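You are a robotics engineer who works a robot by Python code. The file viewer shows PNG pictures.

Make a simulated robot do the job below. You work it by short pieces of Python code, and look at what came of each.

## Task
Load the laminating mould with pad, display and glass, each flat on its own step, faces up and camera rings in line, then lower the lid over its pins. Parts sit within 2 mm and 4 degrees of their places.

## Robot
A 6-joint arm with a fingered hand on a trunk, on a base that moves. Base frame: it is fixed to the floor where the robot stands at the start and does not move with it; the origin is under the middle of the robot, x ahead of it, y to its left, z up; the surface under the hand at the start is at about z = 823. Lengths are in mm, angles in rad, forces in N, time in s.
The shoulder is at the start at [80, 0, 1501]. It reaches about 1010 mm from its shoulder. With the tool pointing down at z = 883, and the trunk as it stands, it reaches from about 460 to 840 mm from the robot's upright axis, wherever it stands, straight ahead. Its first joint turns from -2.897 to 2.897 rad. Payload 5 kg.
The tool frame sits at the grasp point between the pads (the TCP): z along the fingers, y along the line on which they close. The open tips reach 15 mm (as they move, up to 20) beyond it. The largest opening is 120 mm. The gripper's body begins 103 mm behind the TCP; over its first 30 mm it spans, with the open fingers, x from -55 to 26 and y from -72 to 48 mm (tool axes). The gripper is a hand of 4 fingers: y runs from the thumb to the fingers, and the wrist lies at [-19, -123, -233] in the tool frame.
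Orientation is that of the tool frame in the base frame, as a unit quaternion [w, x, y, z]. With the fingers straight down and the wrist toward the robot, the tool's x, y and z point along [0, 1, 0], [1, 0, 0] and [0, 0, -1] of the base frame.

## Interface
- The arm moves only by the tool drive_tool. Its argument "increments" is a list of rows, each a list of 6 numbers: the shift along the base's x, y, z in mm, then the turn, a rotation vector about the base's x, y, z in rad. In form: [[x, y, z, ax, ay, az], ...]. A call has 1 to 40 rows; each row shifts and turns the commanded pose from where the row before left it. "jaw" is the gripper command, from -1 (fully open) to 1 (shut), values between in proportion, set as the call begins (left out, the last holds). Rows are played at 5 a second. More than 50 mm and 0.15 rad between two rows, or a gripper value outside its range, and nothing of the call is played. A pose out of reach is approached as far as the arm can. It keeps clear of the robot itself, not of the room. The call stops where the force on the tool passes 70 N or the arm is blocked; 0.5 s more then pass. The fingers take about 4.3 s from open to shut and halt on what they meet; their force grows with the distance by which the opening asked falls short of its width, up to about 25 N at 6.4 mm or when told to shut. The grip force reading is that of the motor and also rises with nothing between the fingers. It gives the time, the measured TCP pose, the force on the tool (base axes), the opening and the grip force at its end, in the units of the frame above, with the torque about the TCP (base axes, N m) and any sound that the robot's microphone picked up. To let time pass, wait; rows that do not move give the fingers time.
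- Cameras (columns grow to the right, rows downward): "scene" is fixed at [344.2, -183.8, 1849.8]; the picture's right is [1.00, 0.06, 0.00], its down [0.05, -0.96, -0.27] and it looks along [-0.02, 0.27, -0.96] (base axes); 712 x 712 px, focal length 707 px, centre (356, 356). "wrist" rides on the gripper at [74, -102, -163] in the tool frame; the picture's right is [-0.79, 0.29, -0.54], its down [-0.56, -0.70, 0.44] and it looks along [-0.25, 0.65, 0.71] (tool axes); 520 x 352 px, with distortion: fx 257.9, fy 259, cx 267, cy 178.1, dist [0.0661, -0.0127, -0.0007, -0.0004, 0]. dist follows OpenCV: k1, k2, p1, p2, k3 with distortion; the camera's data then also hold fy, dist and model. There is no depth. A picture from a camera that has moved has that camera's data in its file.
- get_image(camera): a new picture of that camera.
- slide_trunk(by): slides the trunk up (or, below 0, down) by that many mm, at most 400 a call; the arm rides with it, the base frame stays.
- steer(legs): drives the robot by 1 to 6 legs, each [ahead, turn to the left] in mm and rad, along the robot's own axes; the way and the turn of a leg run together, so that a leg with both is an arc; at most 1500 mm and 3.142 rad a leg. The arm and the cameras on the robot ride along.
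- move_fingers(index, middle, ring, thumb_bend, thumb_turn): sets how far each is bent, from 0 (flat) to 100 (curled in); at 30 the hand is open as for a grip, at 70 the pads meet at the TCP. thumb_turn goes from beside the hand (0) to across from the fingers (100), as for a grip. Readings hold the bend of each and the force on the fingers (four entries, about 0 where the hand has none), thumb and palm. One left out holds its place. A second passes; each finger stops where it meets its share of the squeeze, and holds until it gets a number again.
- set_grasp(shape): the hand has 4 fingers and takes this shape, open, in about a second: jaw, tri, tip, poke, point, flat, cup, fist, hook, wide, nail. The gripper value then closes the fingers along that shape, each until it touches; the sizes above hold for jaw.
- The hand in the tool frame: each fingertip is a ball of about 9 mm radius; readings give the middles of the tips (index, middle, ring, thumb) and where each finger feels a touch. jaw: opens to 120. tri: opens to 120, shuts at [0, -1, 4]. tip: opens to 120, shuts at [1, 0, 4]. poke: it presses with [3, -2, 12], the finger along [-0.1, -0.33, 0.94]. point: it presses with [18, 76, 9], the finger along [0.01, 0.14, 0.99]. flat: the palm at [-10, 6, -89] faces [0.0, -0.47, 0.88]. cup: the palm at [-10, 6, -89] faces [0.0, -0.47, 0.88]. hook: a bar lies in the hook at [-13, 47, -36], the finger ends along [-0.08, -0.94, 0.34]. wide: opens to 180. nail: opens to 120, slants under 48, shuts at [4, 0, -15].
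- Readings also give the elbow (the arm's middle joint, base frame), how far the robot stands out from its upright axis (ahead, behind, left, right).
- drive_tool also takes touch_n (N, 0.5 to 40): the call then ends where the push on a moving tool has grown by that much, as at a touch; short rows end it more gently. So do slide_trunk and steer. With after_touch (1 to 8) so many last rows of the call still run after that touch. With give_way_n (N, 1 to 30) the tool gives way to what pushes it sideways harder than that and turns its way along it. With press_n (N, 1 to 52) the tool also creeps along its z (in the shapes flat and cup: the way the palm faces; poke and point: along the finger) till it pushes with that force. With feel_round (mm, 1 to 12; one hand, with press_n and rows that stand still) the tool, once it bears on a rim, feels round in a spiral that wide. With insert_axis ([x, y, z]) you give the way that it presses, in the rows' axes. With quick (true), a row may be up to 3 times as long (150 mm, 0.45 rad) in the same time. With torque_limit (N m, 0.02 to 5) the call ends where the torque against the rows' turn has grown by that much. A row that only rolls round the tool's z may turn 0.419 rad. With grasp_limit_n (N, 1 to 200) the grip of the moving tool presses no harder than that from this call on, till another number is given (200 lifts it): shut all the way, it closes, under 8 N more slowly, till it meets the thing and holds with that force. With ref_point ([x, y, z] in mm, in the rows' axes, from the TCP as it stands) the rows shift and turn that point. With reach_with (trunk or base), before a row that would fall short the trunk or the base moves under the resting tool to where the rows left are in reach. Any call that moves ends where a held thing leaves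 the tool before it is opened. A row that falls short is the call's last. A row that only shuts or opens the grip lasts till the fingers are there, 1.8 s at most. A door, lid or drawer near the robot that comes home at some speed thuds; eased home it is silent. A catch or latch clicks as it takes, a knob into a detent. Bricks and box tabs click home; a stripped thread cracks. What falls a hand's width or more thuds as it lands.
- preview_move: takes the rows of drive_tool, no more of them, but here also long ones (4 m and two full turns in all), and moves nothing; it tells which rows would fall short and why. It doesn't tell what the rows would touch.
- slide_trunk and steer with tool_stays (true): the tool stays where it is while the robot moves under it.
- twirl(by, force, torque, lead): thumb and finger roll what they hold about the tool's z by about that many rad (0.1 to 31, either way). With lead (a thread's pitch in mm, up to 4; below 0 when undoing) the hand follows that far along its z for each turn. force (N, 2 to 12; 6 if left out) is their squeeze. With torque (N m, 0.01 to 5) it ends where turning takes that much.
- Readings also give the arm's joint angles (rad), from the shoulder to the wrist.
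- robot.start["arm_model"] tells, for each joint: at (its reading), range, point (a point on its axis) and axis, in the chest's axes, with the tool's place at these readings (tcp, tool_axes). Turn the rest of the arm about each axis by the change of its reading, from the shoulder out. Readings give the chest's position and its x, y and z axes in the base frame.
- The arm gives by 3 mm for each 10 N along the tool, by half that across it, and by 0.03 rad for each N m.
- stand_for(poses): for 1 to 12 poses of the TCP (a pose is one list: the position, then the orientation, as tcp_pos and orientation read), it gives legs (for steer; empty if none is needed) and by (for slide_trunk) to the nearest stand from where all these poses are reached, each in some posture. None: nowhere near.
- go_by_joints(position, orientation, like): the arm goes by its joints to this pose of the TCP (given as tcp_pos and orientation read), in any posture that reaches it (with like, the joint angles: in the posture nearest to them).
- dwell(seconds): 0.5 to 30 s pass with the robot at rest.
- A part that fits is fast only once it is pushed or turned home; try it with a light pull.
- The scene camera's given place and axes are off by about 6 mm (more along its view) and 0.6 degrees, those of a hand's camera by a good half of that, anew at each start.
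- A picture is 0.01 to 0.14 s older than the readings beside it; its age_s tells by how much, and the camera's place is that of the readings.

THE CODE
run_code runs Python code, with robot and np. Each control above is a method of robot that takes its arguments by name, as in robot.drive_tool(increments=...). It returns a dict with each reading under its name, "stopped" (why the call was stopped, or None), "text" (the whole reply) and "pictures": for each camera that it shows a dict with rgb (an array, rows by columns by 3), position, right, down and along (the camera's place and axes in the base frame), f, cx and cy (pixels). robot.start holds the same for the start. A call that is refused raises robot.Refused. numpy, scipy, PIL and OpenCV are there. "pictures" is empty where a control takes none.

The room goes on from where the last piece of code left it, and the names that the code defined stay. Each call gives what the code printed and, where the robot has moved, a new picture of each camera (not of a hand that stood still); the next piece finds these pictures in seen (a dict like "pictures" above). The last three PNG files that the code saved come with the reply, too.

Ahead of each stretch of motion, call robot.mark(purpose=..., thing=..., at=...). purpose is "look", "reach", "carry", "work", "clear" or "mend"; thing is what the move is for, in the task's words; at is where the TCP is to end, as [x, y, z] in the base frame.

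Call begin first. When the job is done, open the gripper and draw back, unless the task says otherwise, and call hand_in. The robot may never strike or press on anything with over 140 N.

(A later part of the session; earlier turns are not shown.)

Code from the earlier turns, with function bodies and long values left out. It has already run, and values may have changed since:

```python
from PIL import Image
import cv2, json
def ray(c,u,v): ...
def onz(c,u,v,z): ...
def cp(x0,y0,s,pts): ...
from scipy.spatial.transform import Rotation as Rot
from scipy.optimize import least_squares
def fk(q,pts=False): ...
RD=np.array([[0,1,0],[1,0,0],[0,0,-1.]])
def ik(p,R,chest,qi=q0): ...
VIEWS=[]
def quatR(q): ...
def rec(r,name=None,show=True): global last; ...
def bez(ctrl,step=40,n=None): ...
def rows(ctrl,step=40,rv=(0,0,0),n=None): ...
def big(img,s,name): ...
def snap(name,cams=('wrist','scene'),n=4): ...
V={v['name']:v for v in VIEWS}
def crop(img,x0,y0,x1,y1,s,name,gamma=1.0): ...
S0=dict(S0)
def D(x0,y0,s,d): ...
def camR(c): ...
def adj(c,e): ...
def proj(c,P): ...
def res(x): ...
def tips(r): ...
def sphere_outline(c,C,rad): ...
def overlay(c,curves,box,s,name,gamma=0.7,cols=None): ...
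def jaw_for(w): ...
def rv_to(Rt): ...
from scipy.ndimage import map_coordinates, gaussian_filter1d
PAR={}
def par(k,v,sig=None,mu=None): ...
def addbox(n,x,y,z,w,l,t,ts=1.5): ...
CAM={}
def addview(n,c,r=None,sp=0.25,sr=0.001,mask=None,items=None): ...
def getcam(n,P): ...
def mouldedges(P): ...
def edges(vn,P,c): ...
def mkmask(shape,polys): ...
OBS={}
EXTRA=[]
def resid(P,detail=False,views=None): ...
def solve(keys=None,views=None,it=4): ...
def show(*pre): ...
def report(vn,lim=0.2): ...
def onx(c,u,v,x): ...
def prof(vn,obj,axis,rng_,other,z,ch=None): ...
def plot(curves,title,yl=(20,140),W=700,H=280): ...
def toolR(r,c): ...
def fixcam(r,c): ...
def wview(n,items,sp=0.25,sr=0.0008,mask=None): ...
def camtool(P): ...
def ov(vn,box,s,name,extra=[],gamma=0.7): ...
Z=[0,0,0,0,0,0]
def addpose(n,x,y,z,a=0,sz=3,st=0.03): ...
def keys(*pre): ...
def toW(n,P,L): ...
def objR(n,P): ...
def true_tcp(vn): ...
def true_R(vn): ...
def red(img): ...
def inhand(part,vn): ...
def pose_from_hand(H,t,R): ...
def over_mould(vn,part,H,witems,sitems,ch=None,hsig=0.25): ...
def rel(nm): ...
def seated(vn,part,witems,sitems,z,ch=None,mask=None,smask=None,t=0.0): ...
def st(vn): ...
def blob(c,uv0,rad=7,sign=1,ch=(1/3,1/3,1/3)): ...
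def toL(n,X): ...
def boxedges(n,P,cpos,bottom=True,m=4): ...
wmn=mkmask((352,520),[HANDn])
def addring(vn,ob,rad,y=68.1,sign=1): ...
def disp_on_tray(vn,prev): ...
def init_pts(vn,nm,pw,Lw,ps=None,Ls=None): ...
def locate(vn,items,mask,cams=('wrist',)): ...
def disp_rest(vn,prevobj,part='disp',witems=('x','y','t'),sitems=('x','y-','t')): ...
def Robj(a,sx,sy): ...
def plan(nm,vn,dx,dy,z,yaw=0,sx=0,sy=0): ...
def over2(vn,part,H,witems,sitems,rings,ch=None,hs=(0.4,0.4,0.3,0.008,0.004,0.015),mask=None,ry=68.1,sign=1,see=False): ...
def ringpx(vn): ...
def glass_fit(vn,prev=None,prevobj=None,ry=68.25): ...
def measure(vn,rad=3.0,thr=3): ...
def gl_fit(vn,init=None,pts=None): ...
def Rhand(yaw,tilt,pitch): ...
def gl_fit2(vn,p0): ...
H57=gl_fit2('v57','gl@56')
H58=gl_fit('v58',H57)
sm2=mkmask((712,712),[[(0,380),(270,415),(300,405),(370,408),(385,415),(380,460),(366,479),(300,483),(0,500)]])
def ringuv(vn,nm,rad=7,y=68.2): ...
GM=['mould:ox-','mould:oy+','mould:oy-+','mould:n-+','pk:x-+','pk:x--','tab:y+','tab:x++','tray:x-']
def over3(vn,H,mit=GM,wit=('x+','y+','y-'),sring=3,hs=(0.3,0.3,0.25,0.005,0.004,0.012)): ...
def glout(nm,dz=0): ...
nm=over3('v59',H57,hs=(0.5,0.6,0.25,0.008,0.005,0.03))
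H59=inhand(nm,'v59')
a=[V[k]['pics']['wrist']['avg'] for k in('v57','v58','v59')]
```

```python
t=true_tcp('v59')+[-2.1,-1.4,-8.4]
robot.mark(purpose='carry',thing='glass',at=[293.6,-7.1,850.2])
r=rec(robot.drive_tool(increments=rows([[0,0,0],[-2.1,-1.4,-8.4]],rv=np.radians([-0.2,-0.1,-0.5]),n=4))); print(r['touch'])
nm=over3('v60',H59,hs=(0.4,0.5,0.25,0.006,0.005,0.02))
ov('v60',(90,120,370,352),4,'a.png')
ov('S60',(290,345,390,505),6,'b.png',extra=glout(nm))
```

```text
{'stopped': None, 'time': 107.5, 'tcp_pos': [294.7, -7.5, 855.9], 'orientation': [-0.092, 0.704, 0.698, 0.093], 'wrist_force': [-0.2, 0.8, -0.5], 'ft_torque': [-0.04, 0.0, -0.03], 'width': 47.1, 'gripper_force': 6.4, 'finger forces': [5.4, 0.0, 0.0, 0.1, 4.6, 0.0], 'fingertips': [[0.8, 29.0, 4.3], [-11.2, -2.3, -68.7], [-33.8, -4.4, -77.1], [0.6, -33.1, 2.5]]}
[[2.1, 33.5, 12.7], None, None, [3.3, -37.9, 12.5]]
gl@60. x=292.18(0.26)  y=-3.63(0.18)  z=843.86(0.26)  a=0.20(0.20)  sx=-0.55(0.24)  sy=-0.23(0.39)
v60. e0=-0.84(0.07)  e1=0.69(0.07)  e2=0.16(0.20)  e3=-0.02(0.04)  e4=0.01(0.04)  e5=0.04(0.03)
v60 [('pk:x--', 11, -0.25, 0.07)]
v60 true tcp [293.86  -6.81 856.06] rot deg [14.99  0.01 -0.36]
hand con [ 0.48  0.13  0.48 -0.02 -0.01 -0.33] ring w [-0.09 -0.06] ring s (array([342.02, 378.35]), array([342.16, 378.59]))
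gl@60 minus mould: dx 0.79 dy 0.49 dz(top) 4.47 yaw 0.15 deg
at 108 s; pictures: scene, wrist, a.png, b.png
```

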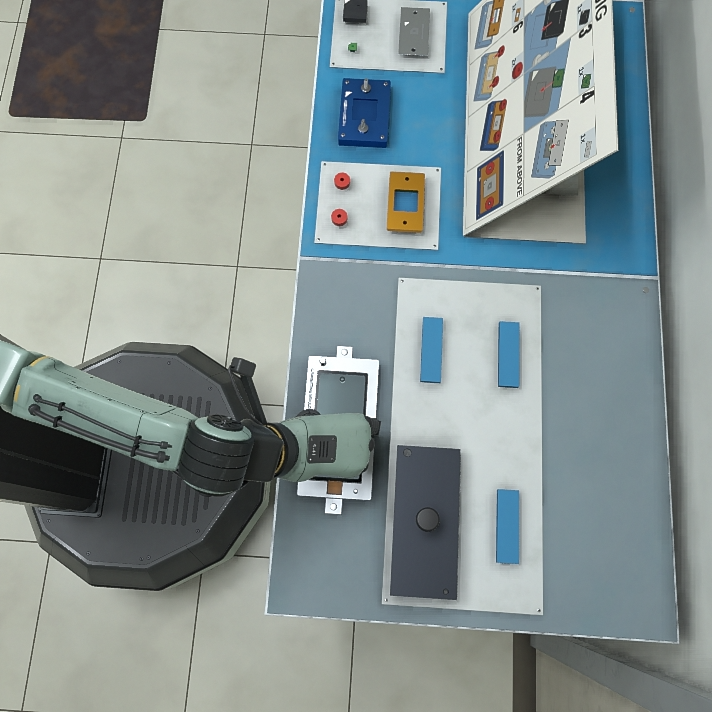

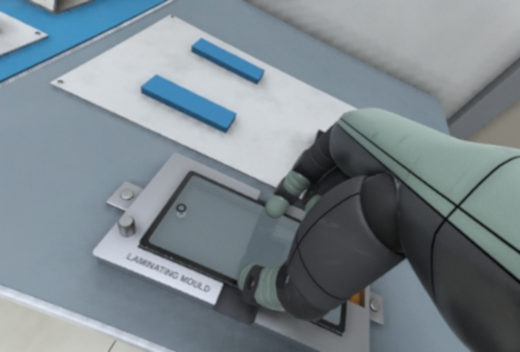

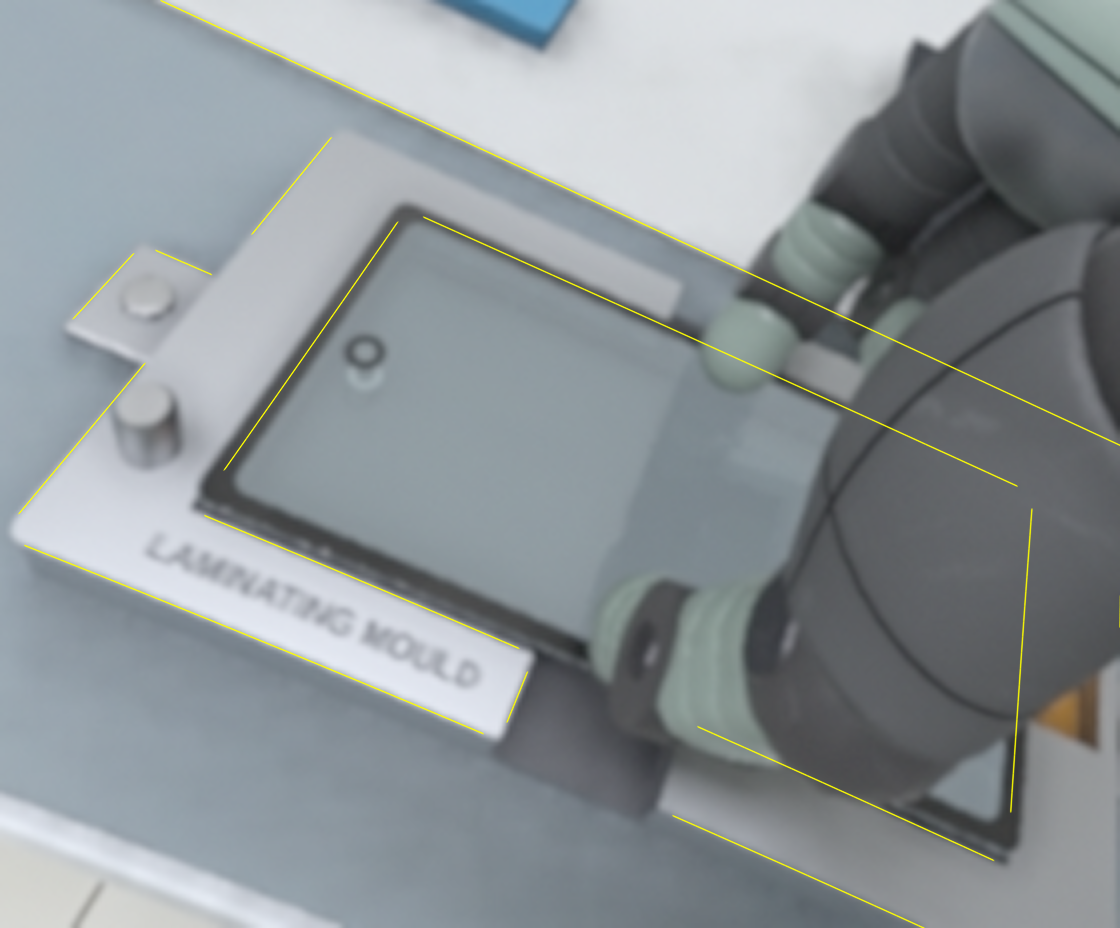

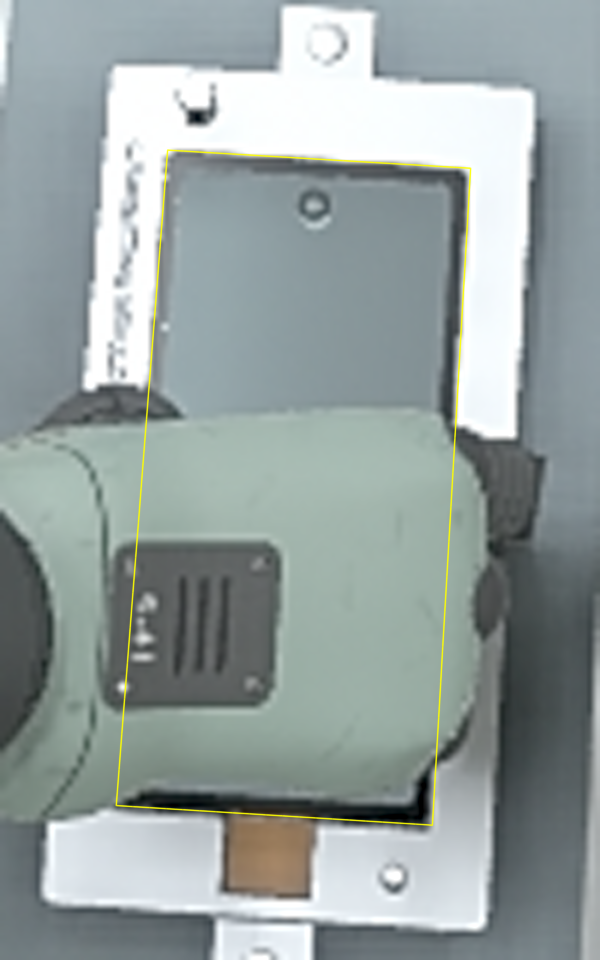

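```python
cs=getcam('S0',PAR)
def sedge(img,axis,pos,rng,z,sgn,half=4.0):
    # position (mould-local mm) of the half-level edge between dark (inside) and white (outside)
    s=np.arange(-half,half+.01,0.05); out=[]
    for q in np.linspace(*rng,25):
        L=np.c_[pos+s,np.full_like(s,q),np.full_like(s,z)] if axis==0 else np.c_[np.full_like(s,q),pos+s,np.full_like(s,z)]
        uv=proj(cs,toW('mould',PAR,L)); out.append(map_coordinates(img.mean(2),[uv[:,1],uv[:,0]],order=3))
    p=np.mean(out,0); g=np.gradient(gaussian_filter1d(p,6))*sgn; i=np.argmax(g)
    return pos+s[i],p[::20].round(0)
S0i=S0['avg'] if isinstance(S0,dict) else S0
for name,img,z in(('S0',S0i,839.39),('59',V['v59']['pics']['scene']['avg'],851.2),('60',V['v60']['pics']['scene']['avg'],843.6)):
    print(name)
    print('  x+ far',sedge(img,0,38.5,(35,72),z,1)); print('  x+ near',sedge(img,0,38.5,(-75,-68),z,1))
    print('  x- far',sedge(img,0,-37,(35,72),z,-1)); print('  y+',sedge(img,1,80.5,(-20,30),z,1)); print('  y-',sedge(img,1,-80,(15,32),z,-1),sedge(img,1,-80,(-32,-15),z,-1)[0])
```

```text
S0
  x+ far (np.float64(37.84999999999999), array([ 67.,  88.,  87., 120., 186., 198., 182., 181., 181.], dtype=float32))
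  x+ near (np.float64(37.59999999999999), array([ 73.,  93.,  81., 160., 263., 254., 240., 243., 242.], dtype=float32))
  x- far (np.float64(-37.55000000000001), array([256., 251., 264., 218., 114.,  77.,  84.,  68.,  54.], dtype=float32))
  y+ (np.float64(80.24999999999999), array([ 91.,  96.,  76.,  92., 175., 229., 218., 207., 209.], dtype=float32))
  y- (np.float64(-80.25000000000001), array([240., 240., 255., 244., 149.,  97., 106.,  81.,  61.], dtype=float32)) -80.25000000000001
59
  x+ far (np.float64(38.999999999999986), array([115.,  81.,  45.,  40.,  95., 207., 252., 232., 229.], dtype=float32))
  x+ near (np.float64(39.89999999999998), array([ 83.,  69.,  27.,   1.,   8.,  50., 112., 136., 124.], dtype=float32))
  x- far (np.float64(-36.600000000000016), array([251., 257., 253., 264., 220., 128., 105., 118., 114.], dtype=float32))
  y+ (np.float64(81.49999999999999), array([105.,  76.,  64.,  57.,  73., 162., 251., 262., 251.], dtype=float32))
  y- (np.float64(-81.35000000000001), array([193., 212., 192.,  93.,  43.,  59.,  55.,  25.,  12.], dtype=float32)) -81.45
60
  x+ far (np.float64(37.59999999999999), array([ 56.,  40.,  58., 148., 247., 260., 245., 246., 247.], dtype=float32))
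  x+ near (np.float64(37.39999999999999), array([ 17.,   1.,  23., 102., 167., 154., 142., 143., 142.], dtype=float32))
  x- far (np.float64(-37.100000000000016), array([259., 252., 260., 252., 174., 107., 105., 120., 133.], dtype=float32))
  y+ (np.float64(80.1), array([ 72.,  60.,  55., 100., 205., 262., 256., 251., 253.], dtype=float32))
  y- (np.float64(-80.45000000000002), array([192., 195., 212., 173.,  75.,  16.,   6.,   9.,  14.], dtype=float32)) -80.55000000000001
at 108 s; pictures: none, as the robot has not moved
```

```python
robot.mark(purpose='carry',thing='glass',at=[293.5,-7.2,850.0])
r=rec(robot.drive_tool(increments=[[-0.2,-0.2,-1.0,0,0,0]]*2+[[0,0,-0.7,0,0,0]]*6,touch_n=2.0)); print(r['touch'])
H60=inhand('gl@60','v60')
nm=over3('v61',H60,mit=[m for m in GM if not m.startswith('pk')]+['mould:ox++','mould:n++'],hs=(0.4,0.5,0.25,0.006,0.005,0.02))
crop(V['v61']['pics']['wrist']['avg'],90,120,370,352,4,'a.png',0.7)
crop(V['v61']['pics']['scene']['avg'],290,345,390,505,6,'b.png',0.7)
```

```text
{'stopped': "stopped in row 8: the force on the tool changed by as much as was asked; the commanded pose now lies on the row's line, as far along as the tool got", 'time': 110.0, 'tcp_pos': [292.2, -6.4, 849.7], 'orientation': [-0.092, 0.704, 0.698, 0.093], 'wrist_force': [-2.7, -0.9, 1.6], 'ft_torque': [-0.02, 0.0, -0.02], 'width': 41.6, 'gripper_force': 4.5, 'finger forces': [1.7, 0.0, 0.1, 0.0, 4.6, 0.1], 'fingertips': [[1.4, 25.1, 3.8], [-10.5, -4.2, -66.3], [-32.4, -6.1, -73.9], [0.6, -33.1, 2.5]]}
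[[-5.4, 25.7, 12.4], None, None, [-6.3, -36.1, 12.4]]
gl@61. x=290.93(0.26)  y=-4.29(0.17)  z=838.97(0.24)  a=0.18(0.21)  sx=-0.36(0.24)  sy=0.43(0.38)
v61. e0=0.36(0.07)  e1=-0.60(0.06)  e2=1.32(0.17)  e3=-0.01(0.04)  e4=0.01(0.04)  e5=0.02(0.03)
v61 []
v61 true tcp [292.56  -7.   851.02] rot deg [15.04 -0.03 -0.42]
hand con [ 0.04 -0.48  0.15  0.04  0.16  0.61] ring w [-0.35 -0.45] ring s (array([342.14, 380.23]), array([341.37, 379.64]))
gl@61 minus mould: dx -0.46 dy -0.17 dz(top) -0.41 yaw 0.13 deg
at 110 s; pictures: scene, wrist, a.png, b.png
```

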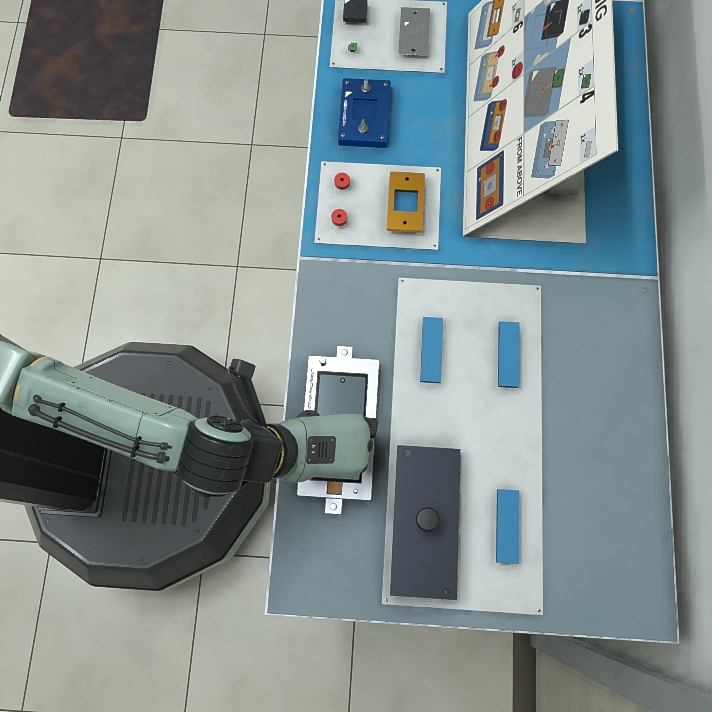

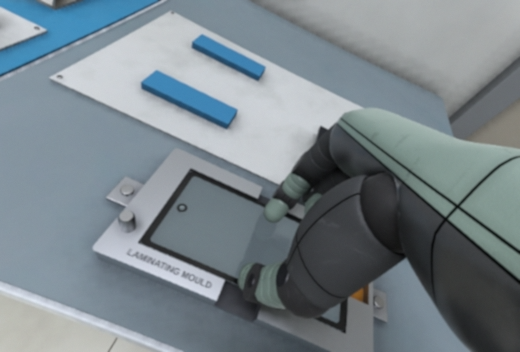

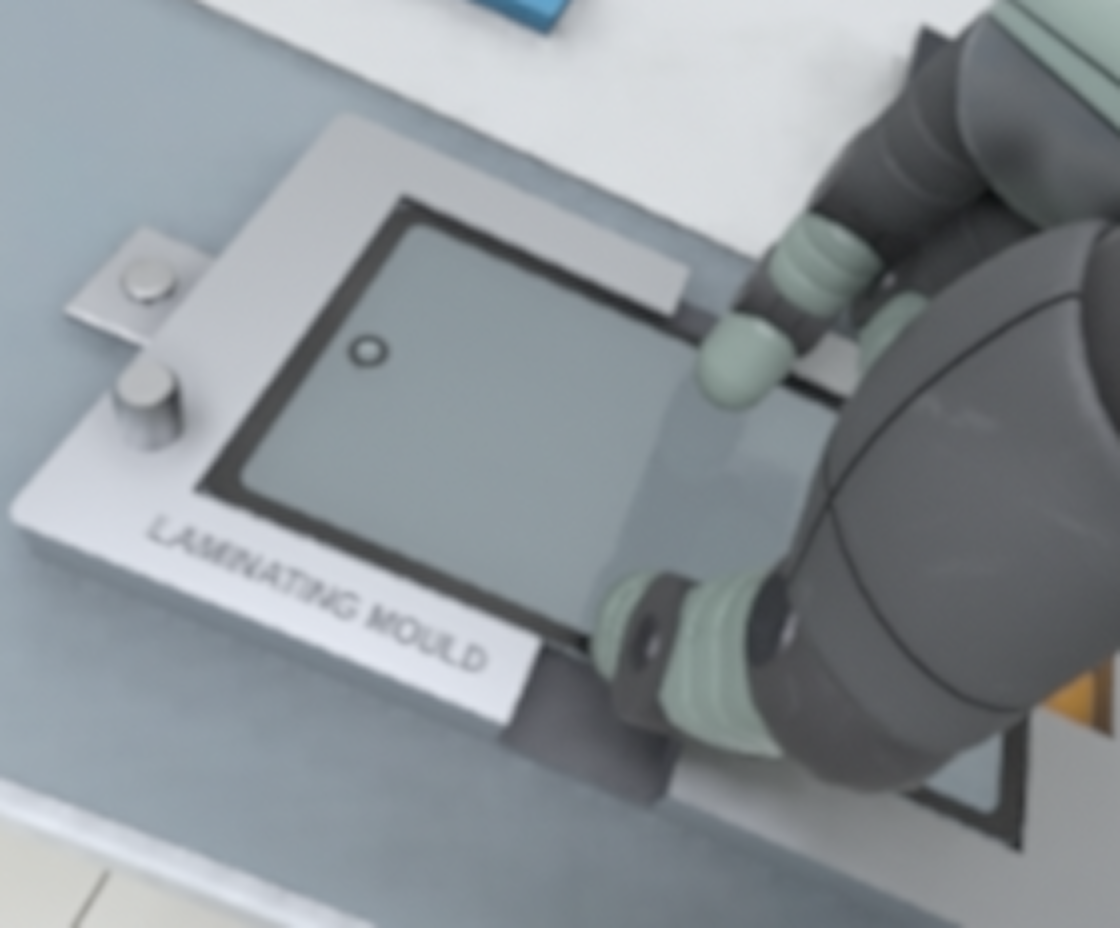

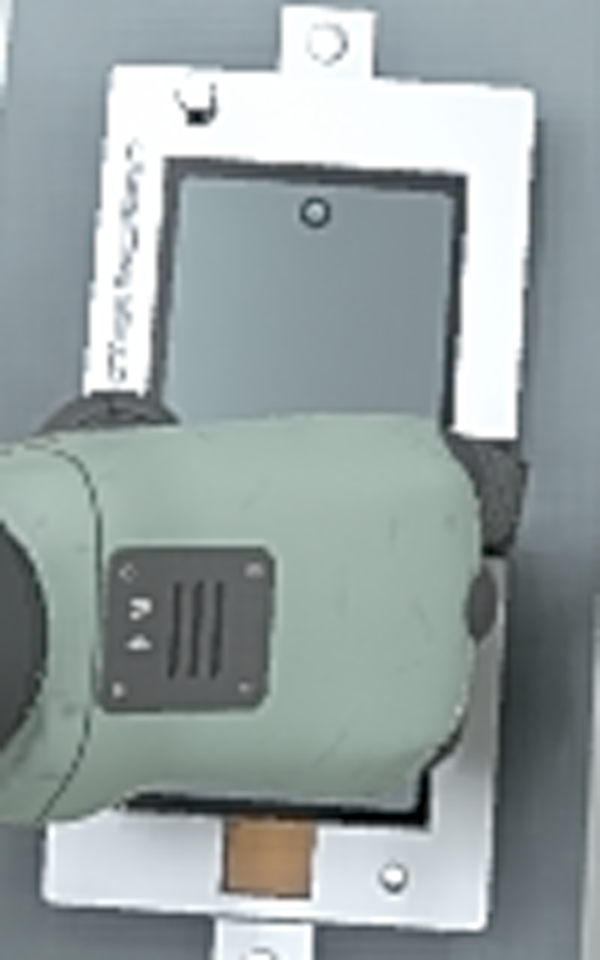

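```python
show('lid.')
out=[]
for k in CAM:
    if k.startswith('v'):
        c=getcam(k,PAR); X=np.array([421.57,-129.31,865.]); 
        if (X-c['position'])@c['along']>0.5*np.linalg.norm(X-c['position']):
            uv=proj(c,X)
            if 0<uv[0]<520 and 0<uv[1]<352: out.append((k,uv.round(0),round(np.linalg.norm(X-c['position']))))
print(out); print(list(V.keys())[:14], [v['name'] for v in VIEWS])
crop(S0i,380,435,475,610,6,'a.png',0.6)
crop(S0i,290,340,390,520,6,'b.png',1.6)
Image.fromarray(robot.start['pictures']['wrist']['rgb']).resize((1040,704),Image.BICUBIC).save('c.png')
```

```text
lid. x=421.57(0.55)  y=-129.31(0.52)  z=843.54(0.53)  a=0.09(0.11)  w=90.13(0.27)  l=203.86(0.35)  t=4.20(0.54)
[('v2', array([300., 214.]), 381), ('v13', array([384., 198.]), 338), ('v14', array([392., 191.]), 338), ('v15', array([394., 190.]), 339), ('v16', array([395., 191.]), 339), ('v17', array([396., 192.]), 338), ('v18', array([396., 192.]), 338), ('v19', array([395., 191.]), 338), ('v20', array([395., 191.]), 338), ('v42', array([387., 200.]), 346), ('v43', array([393., 194.]), 341), ('v44', array([392., 194.]), 341), ('v45', array([393., 193.]), 341), ('v46', array([396., 192.]), 339), ('v47', array([396., 192.]), 339), ('v59', array([402., 186.]), 326), ('v60', array([405., 179.]), 323), ('v61', array([408., 175.]), 321)]
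['v1', 'v2', 'v3', 'v3b', 'v4', 'v5', 'v5b', 'v6', 'v7', 'v8', 'v9', 'v10', 'v11', 'v12'] ['v1', 'v2']
at 110 s; pictures: a.png, b.png, c.png
```

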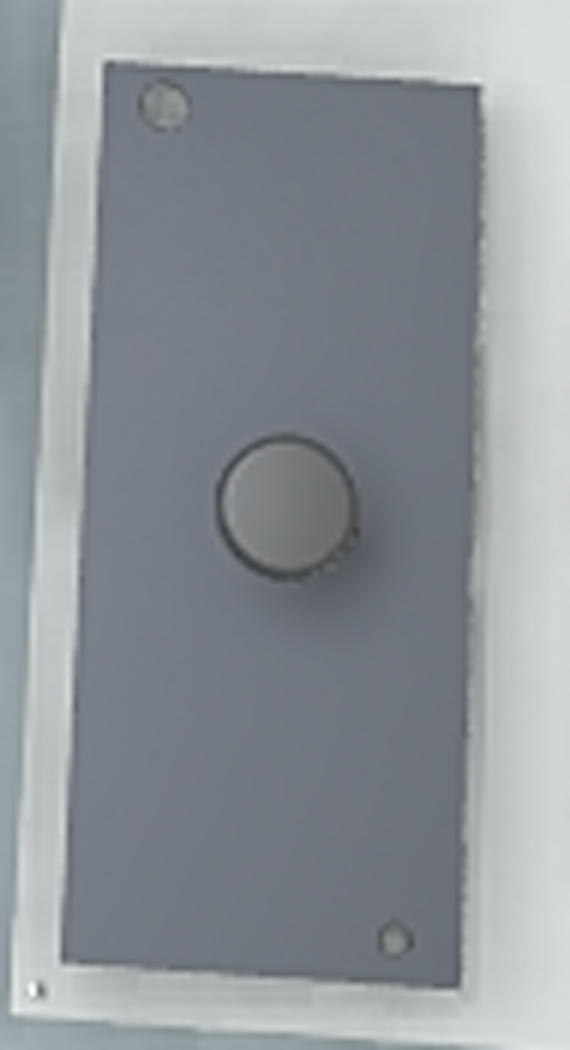

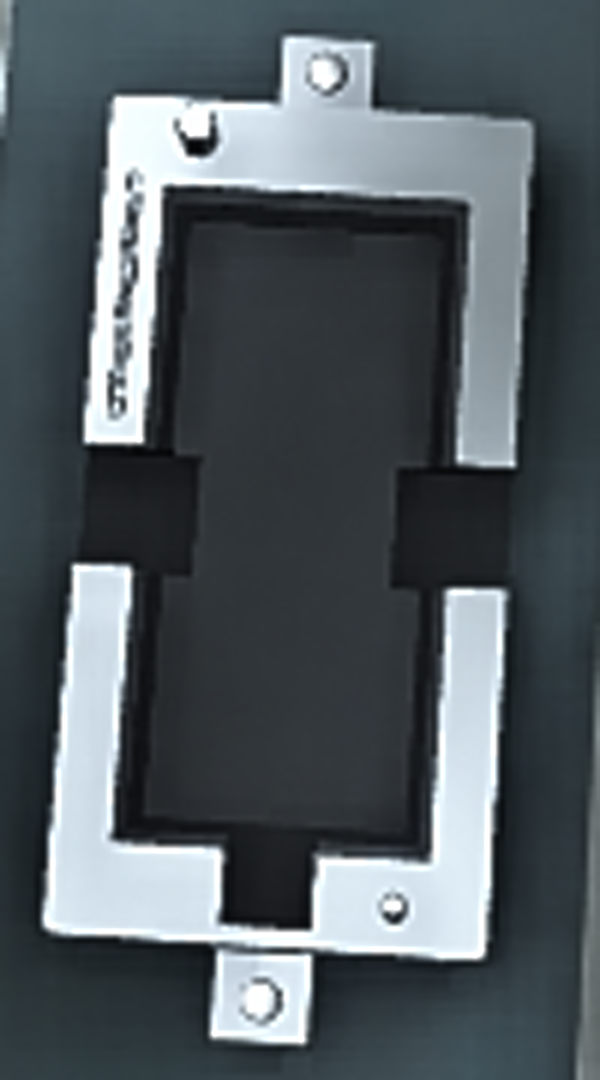

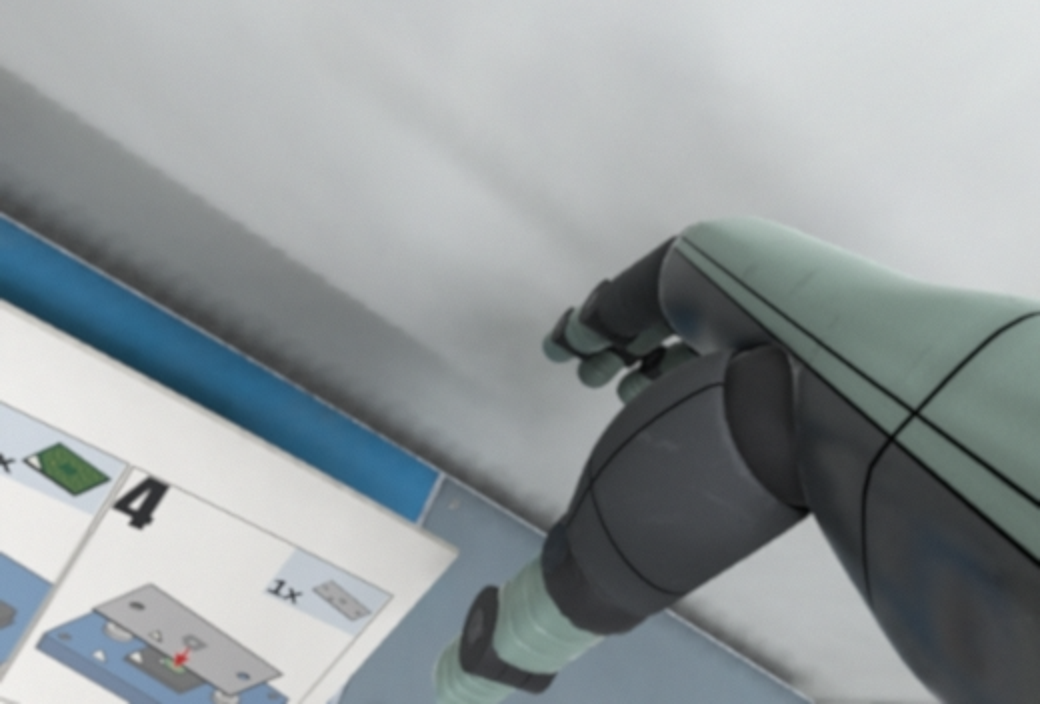

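```python
ims=[V[k]['pics']['wrist'].get('avg',V[k]['pics']['wrist']['rgb']).astype(np.float32) for k in('v1','v2','v3','v13')]
crop(np.concatenate([np.concatenate(ims[:2],1),np.concatenate(ims[2:],1)],0),0,0,1040,704,1.4,'a.png',0.7)
crop(ims[1],200,130,350,280,7,'b.png',0.6)
```

```text
at 110 s; pictures: a.png, b.png
```

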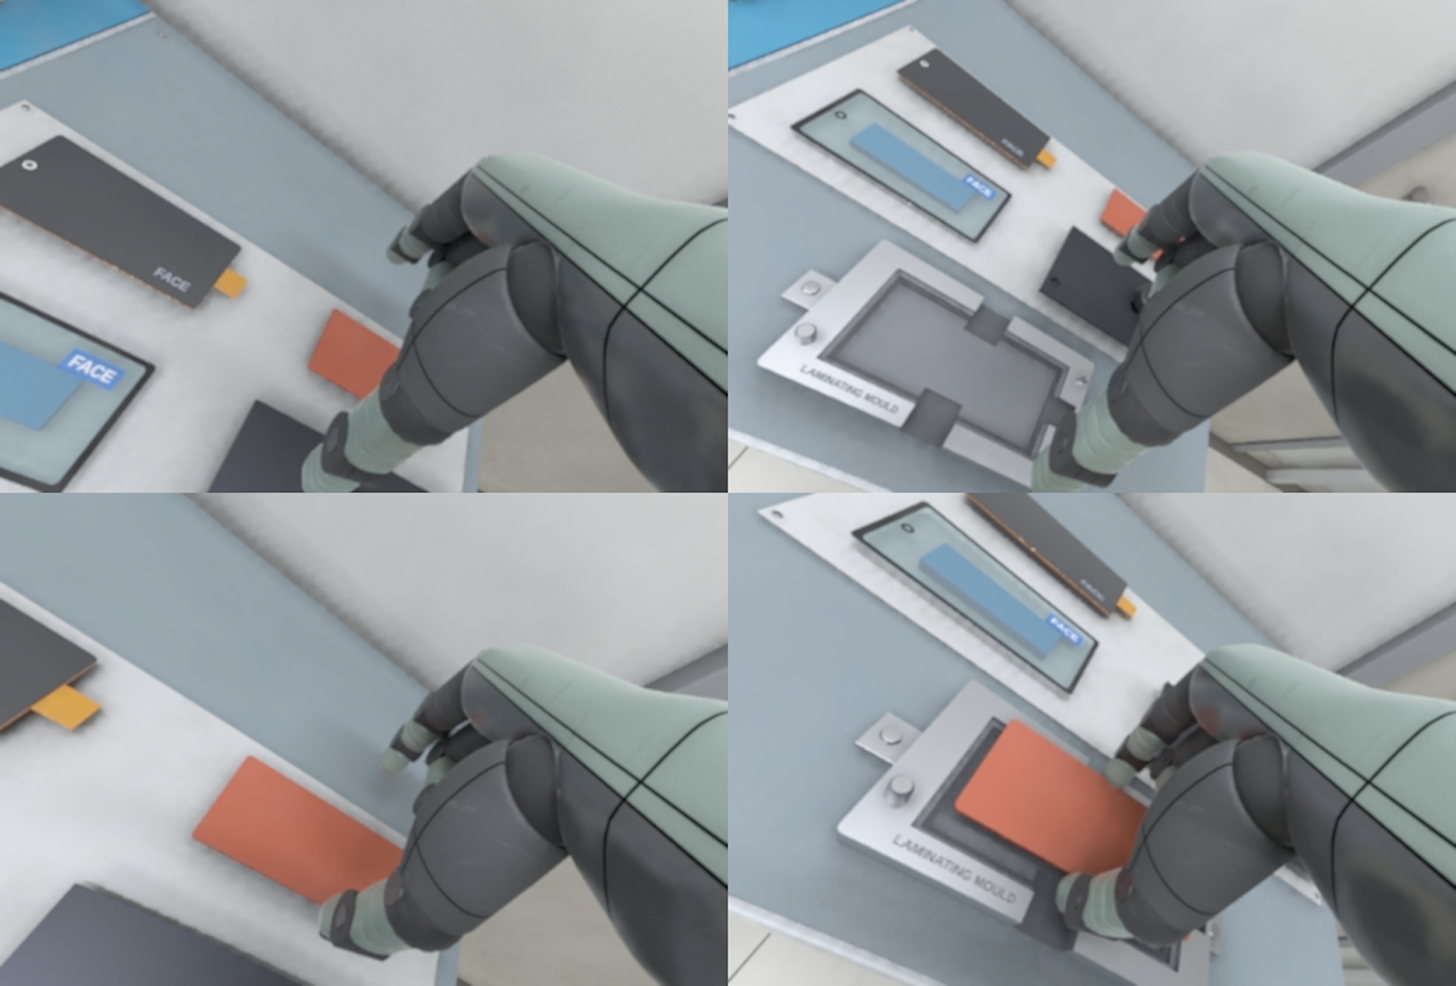

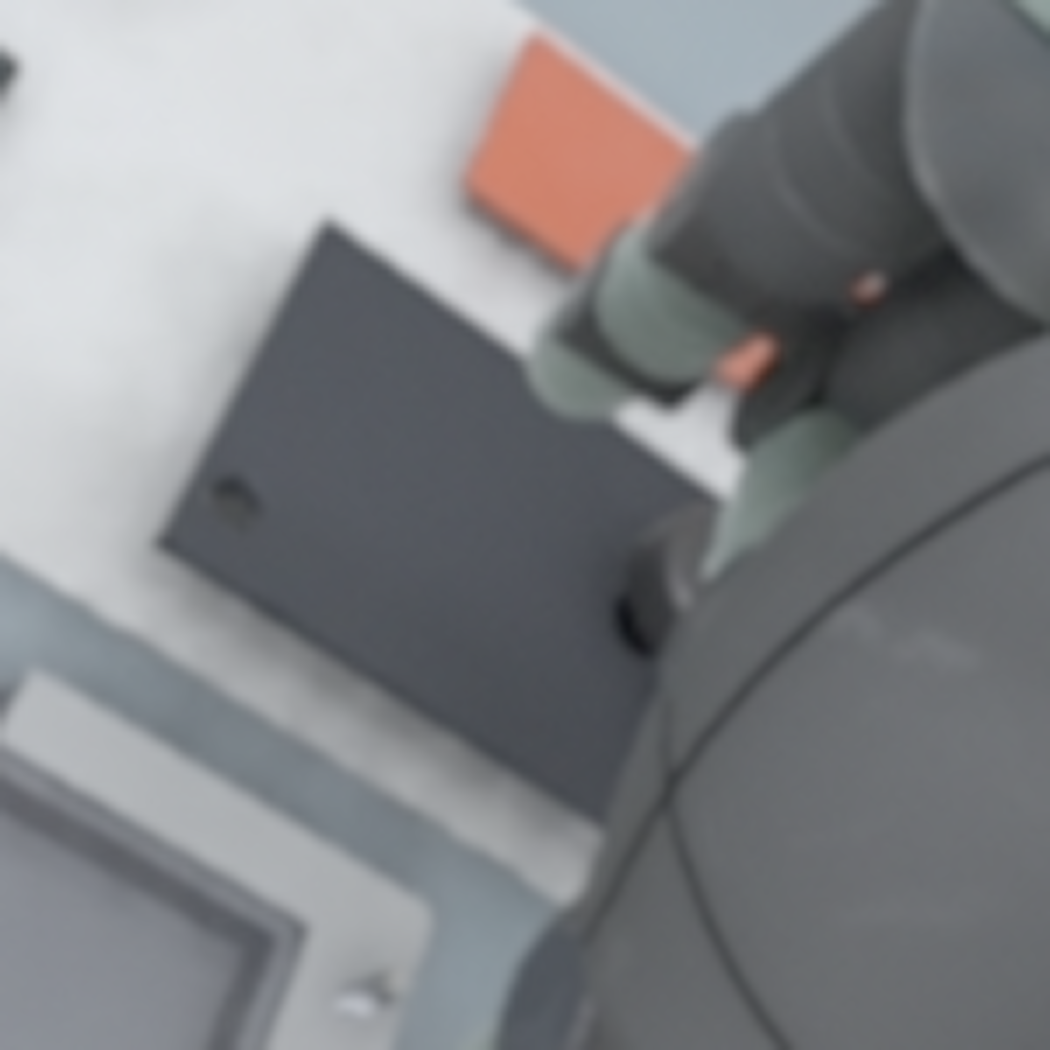

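```python
def circfit(c,img,ob,x0,y0,z,r0,sgn,ang=(0,360),half=2.0,n=48,fixr=None,it=3):
    img=img.mean(2) if img.ndim==3 else img
    th=np.radians(np.linspace(*ang,n,endpoint=False)); p=np.array([x0,y0,r0],float)
    for _ in range(it):
        s=np.arange(-half,half+.01,0.05); Q=[];W=[]
        for a in th:
            L=np.c_[p[0]+(p[2]+s)*np.cos(a),p[1]+(p[2]+s)*np.sin(a),np.full_like(s,z)]
            uv=proj(c,toW(ob,PAR,L)); g=np.gradient(gaussian_filter1d(map_coordinates(img,[uv[:,1],uv[:,0]],order=3),6))
            g=np.abs(g) if sgn==0 else g*sgn; i=np.argmax(g)
            if 0<i<len(s)-1: Q.append(L[i,:2]); W.append(g[i])
        Q=np.array(Q)
        f=lambda q:np.r_[np.linalg.norm(Q-q[:2],axis=1)-q[2],[] if fixr is None else [10*(q[2]-fixr)]]
        so=least_squares(f,p,loss='soft_l1',f_scale=0.2); p=so.x
    return p.round(2),round(float(np.std(so.fun)),2),len(Q)
zl=PAR['lid.z']
print('big hole',circfit(cs,S0i,'lid',-30,93,zl,5.5,-1))
print('small hole',circfit(cs,S0i,'lid',30,-92,zl,3.5,-1))
for z in(860,866,872): print('knob',z,circfit(cs,S0i,'lid',0,0,z,16,1,ang=(20,170),half=3),circfit(cs,S0i,'lid',0,0,z,14.2,-1,half=2))
print('knob base',circfit(cs,S0i,'lid',0,0,zl,16,1,ang=(170,280),half=2,fixr=16))
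# big pin top in wrist views
def rect(c,img,ob,x0,y0,z,half,ppm):
    g=np.arange(-half,half,1/ppm); X,Y=np.meshgrid(x0+g,y0-g); uv=proj(c,toW(ob,PAR,np.c_[X.ravel(),Y.ravel(),np.full(X.size,z)]))
    return np.stack([map_coordinates(img[...,k].astype(np.float32),[uv[:,1],uv[:,0]],order=3).reshape(X.shape) for k in range(3)],2)
def im(k): return CAM[k]['c'].get('avg',CAM[k]['c']['rgb'].astype(np.float32))
T=[rect(getcam(k,PAR),im(k),'mould',-30,92.5,851.5,15,10) for k in('S0','v2','v20','v61')]
T2=[rect(getcam(k,PAR),im(k),'mould',-30,92.5,839.4,15,10) for k in('S0','v2','v20','v61')]
T3=[rect(getcam(k,PAR),im(k),'mould',30,-92.5,z,15,10) for z in(851.5,839.4) for k in('S0','v2')]
M=np.concatenate([np.concatenate(t,1) for t in(T,T2,T3)],0).clip(0,255).astype(np.uint8).copy()
for i in range(4):
    for j in range(3): cv2.circle(M,(150+300*i,150+300*j),50 if j<2 else 30,(255,255,0),1)
Image.fromarray(M).save('a.png')
```

```text
big hole (array([-29.85,  92.18,   4.92]), 0.28, 48)
small hole (array([ 29.65, -92.53,   2.39]), 0.34, 48)
knob 860 (array([ 0.73,  0.37, 16.35]), 0.13, 48) (array([ 0.61,  0.79, 14.08]), 0.15, 48)
knob 866 (array([ 0.19,  0.06, 16.24]), 0.14, 48) (array([ 0.08,  0.48, 14.  ]), 0.15, 48)
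knob 872 (array([-0.34, -0.26, 16.15]), 0.13, 48) (array([-0.45,  0.15, 13.91]), 0.15, 48)
knob base (array([ 1.67,  0.9 , 16.01]), 0.16, 48)
at 110 s; pictures: a.png
```

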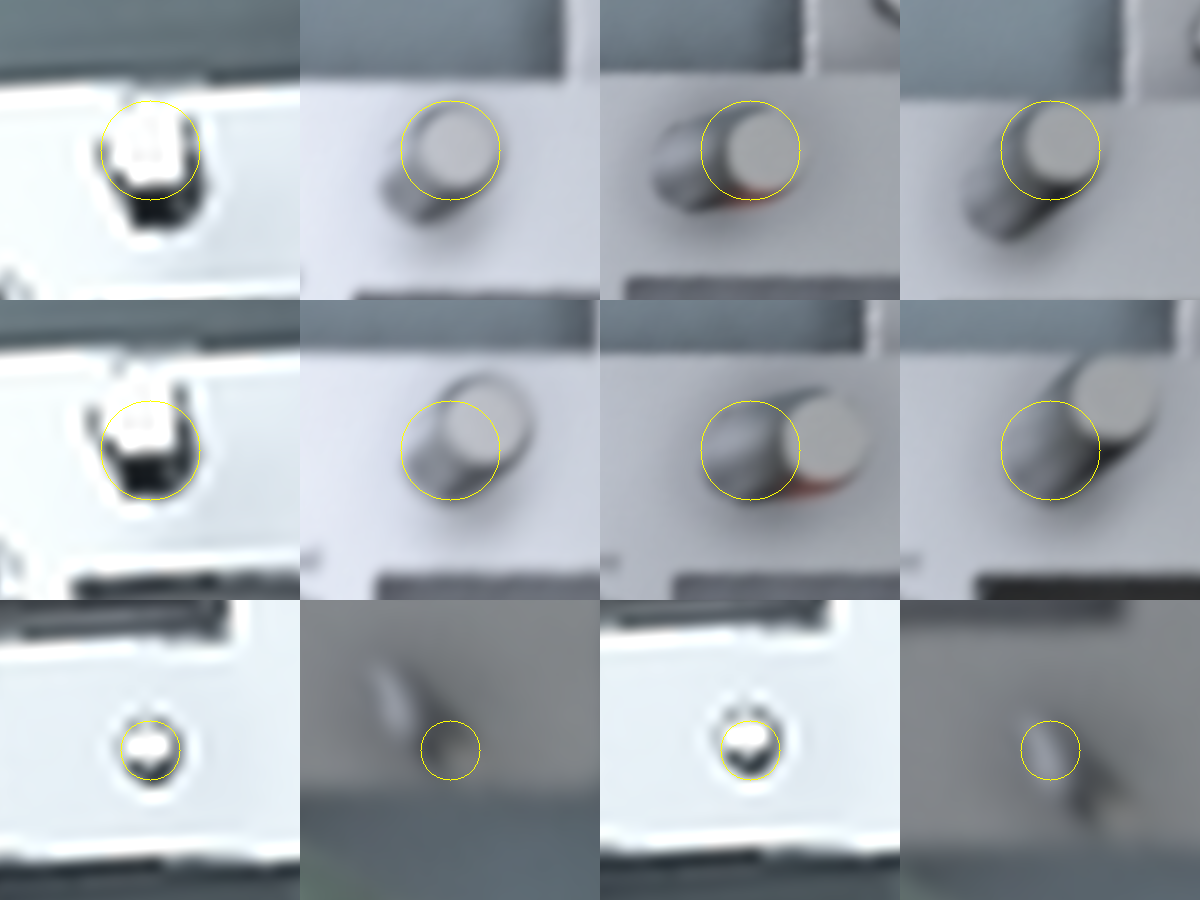

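```python
st('v2')
c61=getcam('v61',PAR); R61=true_R('v61'); t61=true_tcp('v61')
def camat(t,R):
    c=dict(c61); D=R@R61.T
    c['position']=np.array(t)+D@(c61['position']-t61)
    for k in('right','down','along'): c[k]=D@c61[k]
    return c
PK=toW('mould',PAR,[[a*37.7,b*80.2,839.4] for a,b in((-1,1),(1,1),(1,-1),(-1,-1))]+[[30,-92.3,853]])
for t in([300,-40,920],[305,-50,930],[310,-60,930],[300,-60,915],[310,-70,915],[320,-70,930]):
    print(t,proj(camat(t,RD),PK).round(0).tolist())
```

```text
v2 true tcp [300.5  -45.09 965.78] rot deg [-0.01 -0.1  -0.11]
[300, -40, 920] [[70.0, 242.0], [134.0, 173.0], [268.0, 254.0], [244.0, 329.0], [281.0, 263.0]]
[305, -50, 930] [[50.0, 246.0], [119.0, 176.0], [255.0, 256.0], [228.0, 331.0], [268.0, 265.0]]
[310, -60, 930] [[30.0, 245.0], [105.0, 173.0], [246.0, 256.0], [217.0, 333.0], [259.0, 265.0]]
[300, -60, 915] [[41.0, 227.0], [115.0, 158.0], [256.0, 244.0], [228.0, 320.0], [269.0, 253.0]]
[310, -70, 915] [[12.0, 232.0], [96.0, 159.0], [245.0, 248.0], [214.0, 327.0], [259.0, 257.0]]
[320, -70, 930] [[1.0, 251.0], [86.0, 175.0], [235.0, 260.0], [202.0, 341.0], [248.0, 270.0]]
at 110 s; pictures: none, as the robot has not moved
```

```python
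tw=np.array([310,-72,915.]); d=tw-true_tcp('v61'); rv=Rot.from_matrix(RD@true_R('v61').T).as_rotvec()
R_=[Z,Z,[0,0,1.0,0,0,0]]+rows([[0,0,1],[0,0,40],d-[6,-30,0],d],rv=rv,n=9)
print(robot.preview_move(increments=R_)['text'][:200])
robot.mark(purpose='clear',thing='glass',at=[310,-72,915])
r=rec(robot.drive_tool(increments=R_,jaw=-1))
robot.mark(purpose='reach',thing='lid',at=[421.6,-129.3,861])
r=rec(robot.set_grasp(shape='tri'))
snap('v62')
crop(V['v62']['pics']['wrist']['avg'],0,120,280,352,4,'a.png',0.7)
crop(V['v62']['pics']['scene']['avg'],290,345,390,505,6,'b.png',0.7)
```

```text
every row is in reach
fingertips at the last pose, as now bent (base frame): [[336.0, -70.0, 910.0], [307.0, -82.0, 980.0], [304.0, -104.0, 988.0], [278.0, -71.0, 911.0]]
{'stopped': None, 'time': 113.8, 'tcp_pos': [311.6, -71.5, 912.9], 'orientation': [0.001, 0.707, 0.707, 0.001], 'wrist_force': [-0.9, -0.2, 0.1], 'ft_torque': [0.02, 0.0, 0.0], 'width': 109.2, 'gripper_force': 0.1, 'finger forces': [0.0, 0.0, 0.0, 0.0, 0.0, 0.1], 'fingertips': [[-0.9, 67.8, 3.2], [-11.7, -4.3, -55.1], [-33.1, -7.8, -65.3], [0.0, -69.6, 1.5]]}
{'stopped': None, 'time': 115.1, 'tcp_pos': [311.2, -71.1, 912.6], 'orientation': [0.001, 0.707, 0.707, 0.001], 'wrist_force': [-0.4, 0.2, 0.3], 'ft_torque': [-0.03, 0.01, 0.04], 'width': 108.9, 'gripper_force': 0.0, 'finger forces': [0.0, 0.0, 0.1, 0.0, 0.0, 0.0], 'fingertips': [[11.0, 68.2, 4.0], [-11.6, 59.1, 5.6], [-33.1, -7.8, -65.3], [0.0, -69.6, 1.5]]}
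at 121 s; pictures: scene, wrist, a.png, b.png
```

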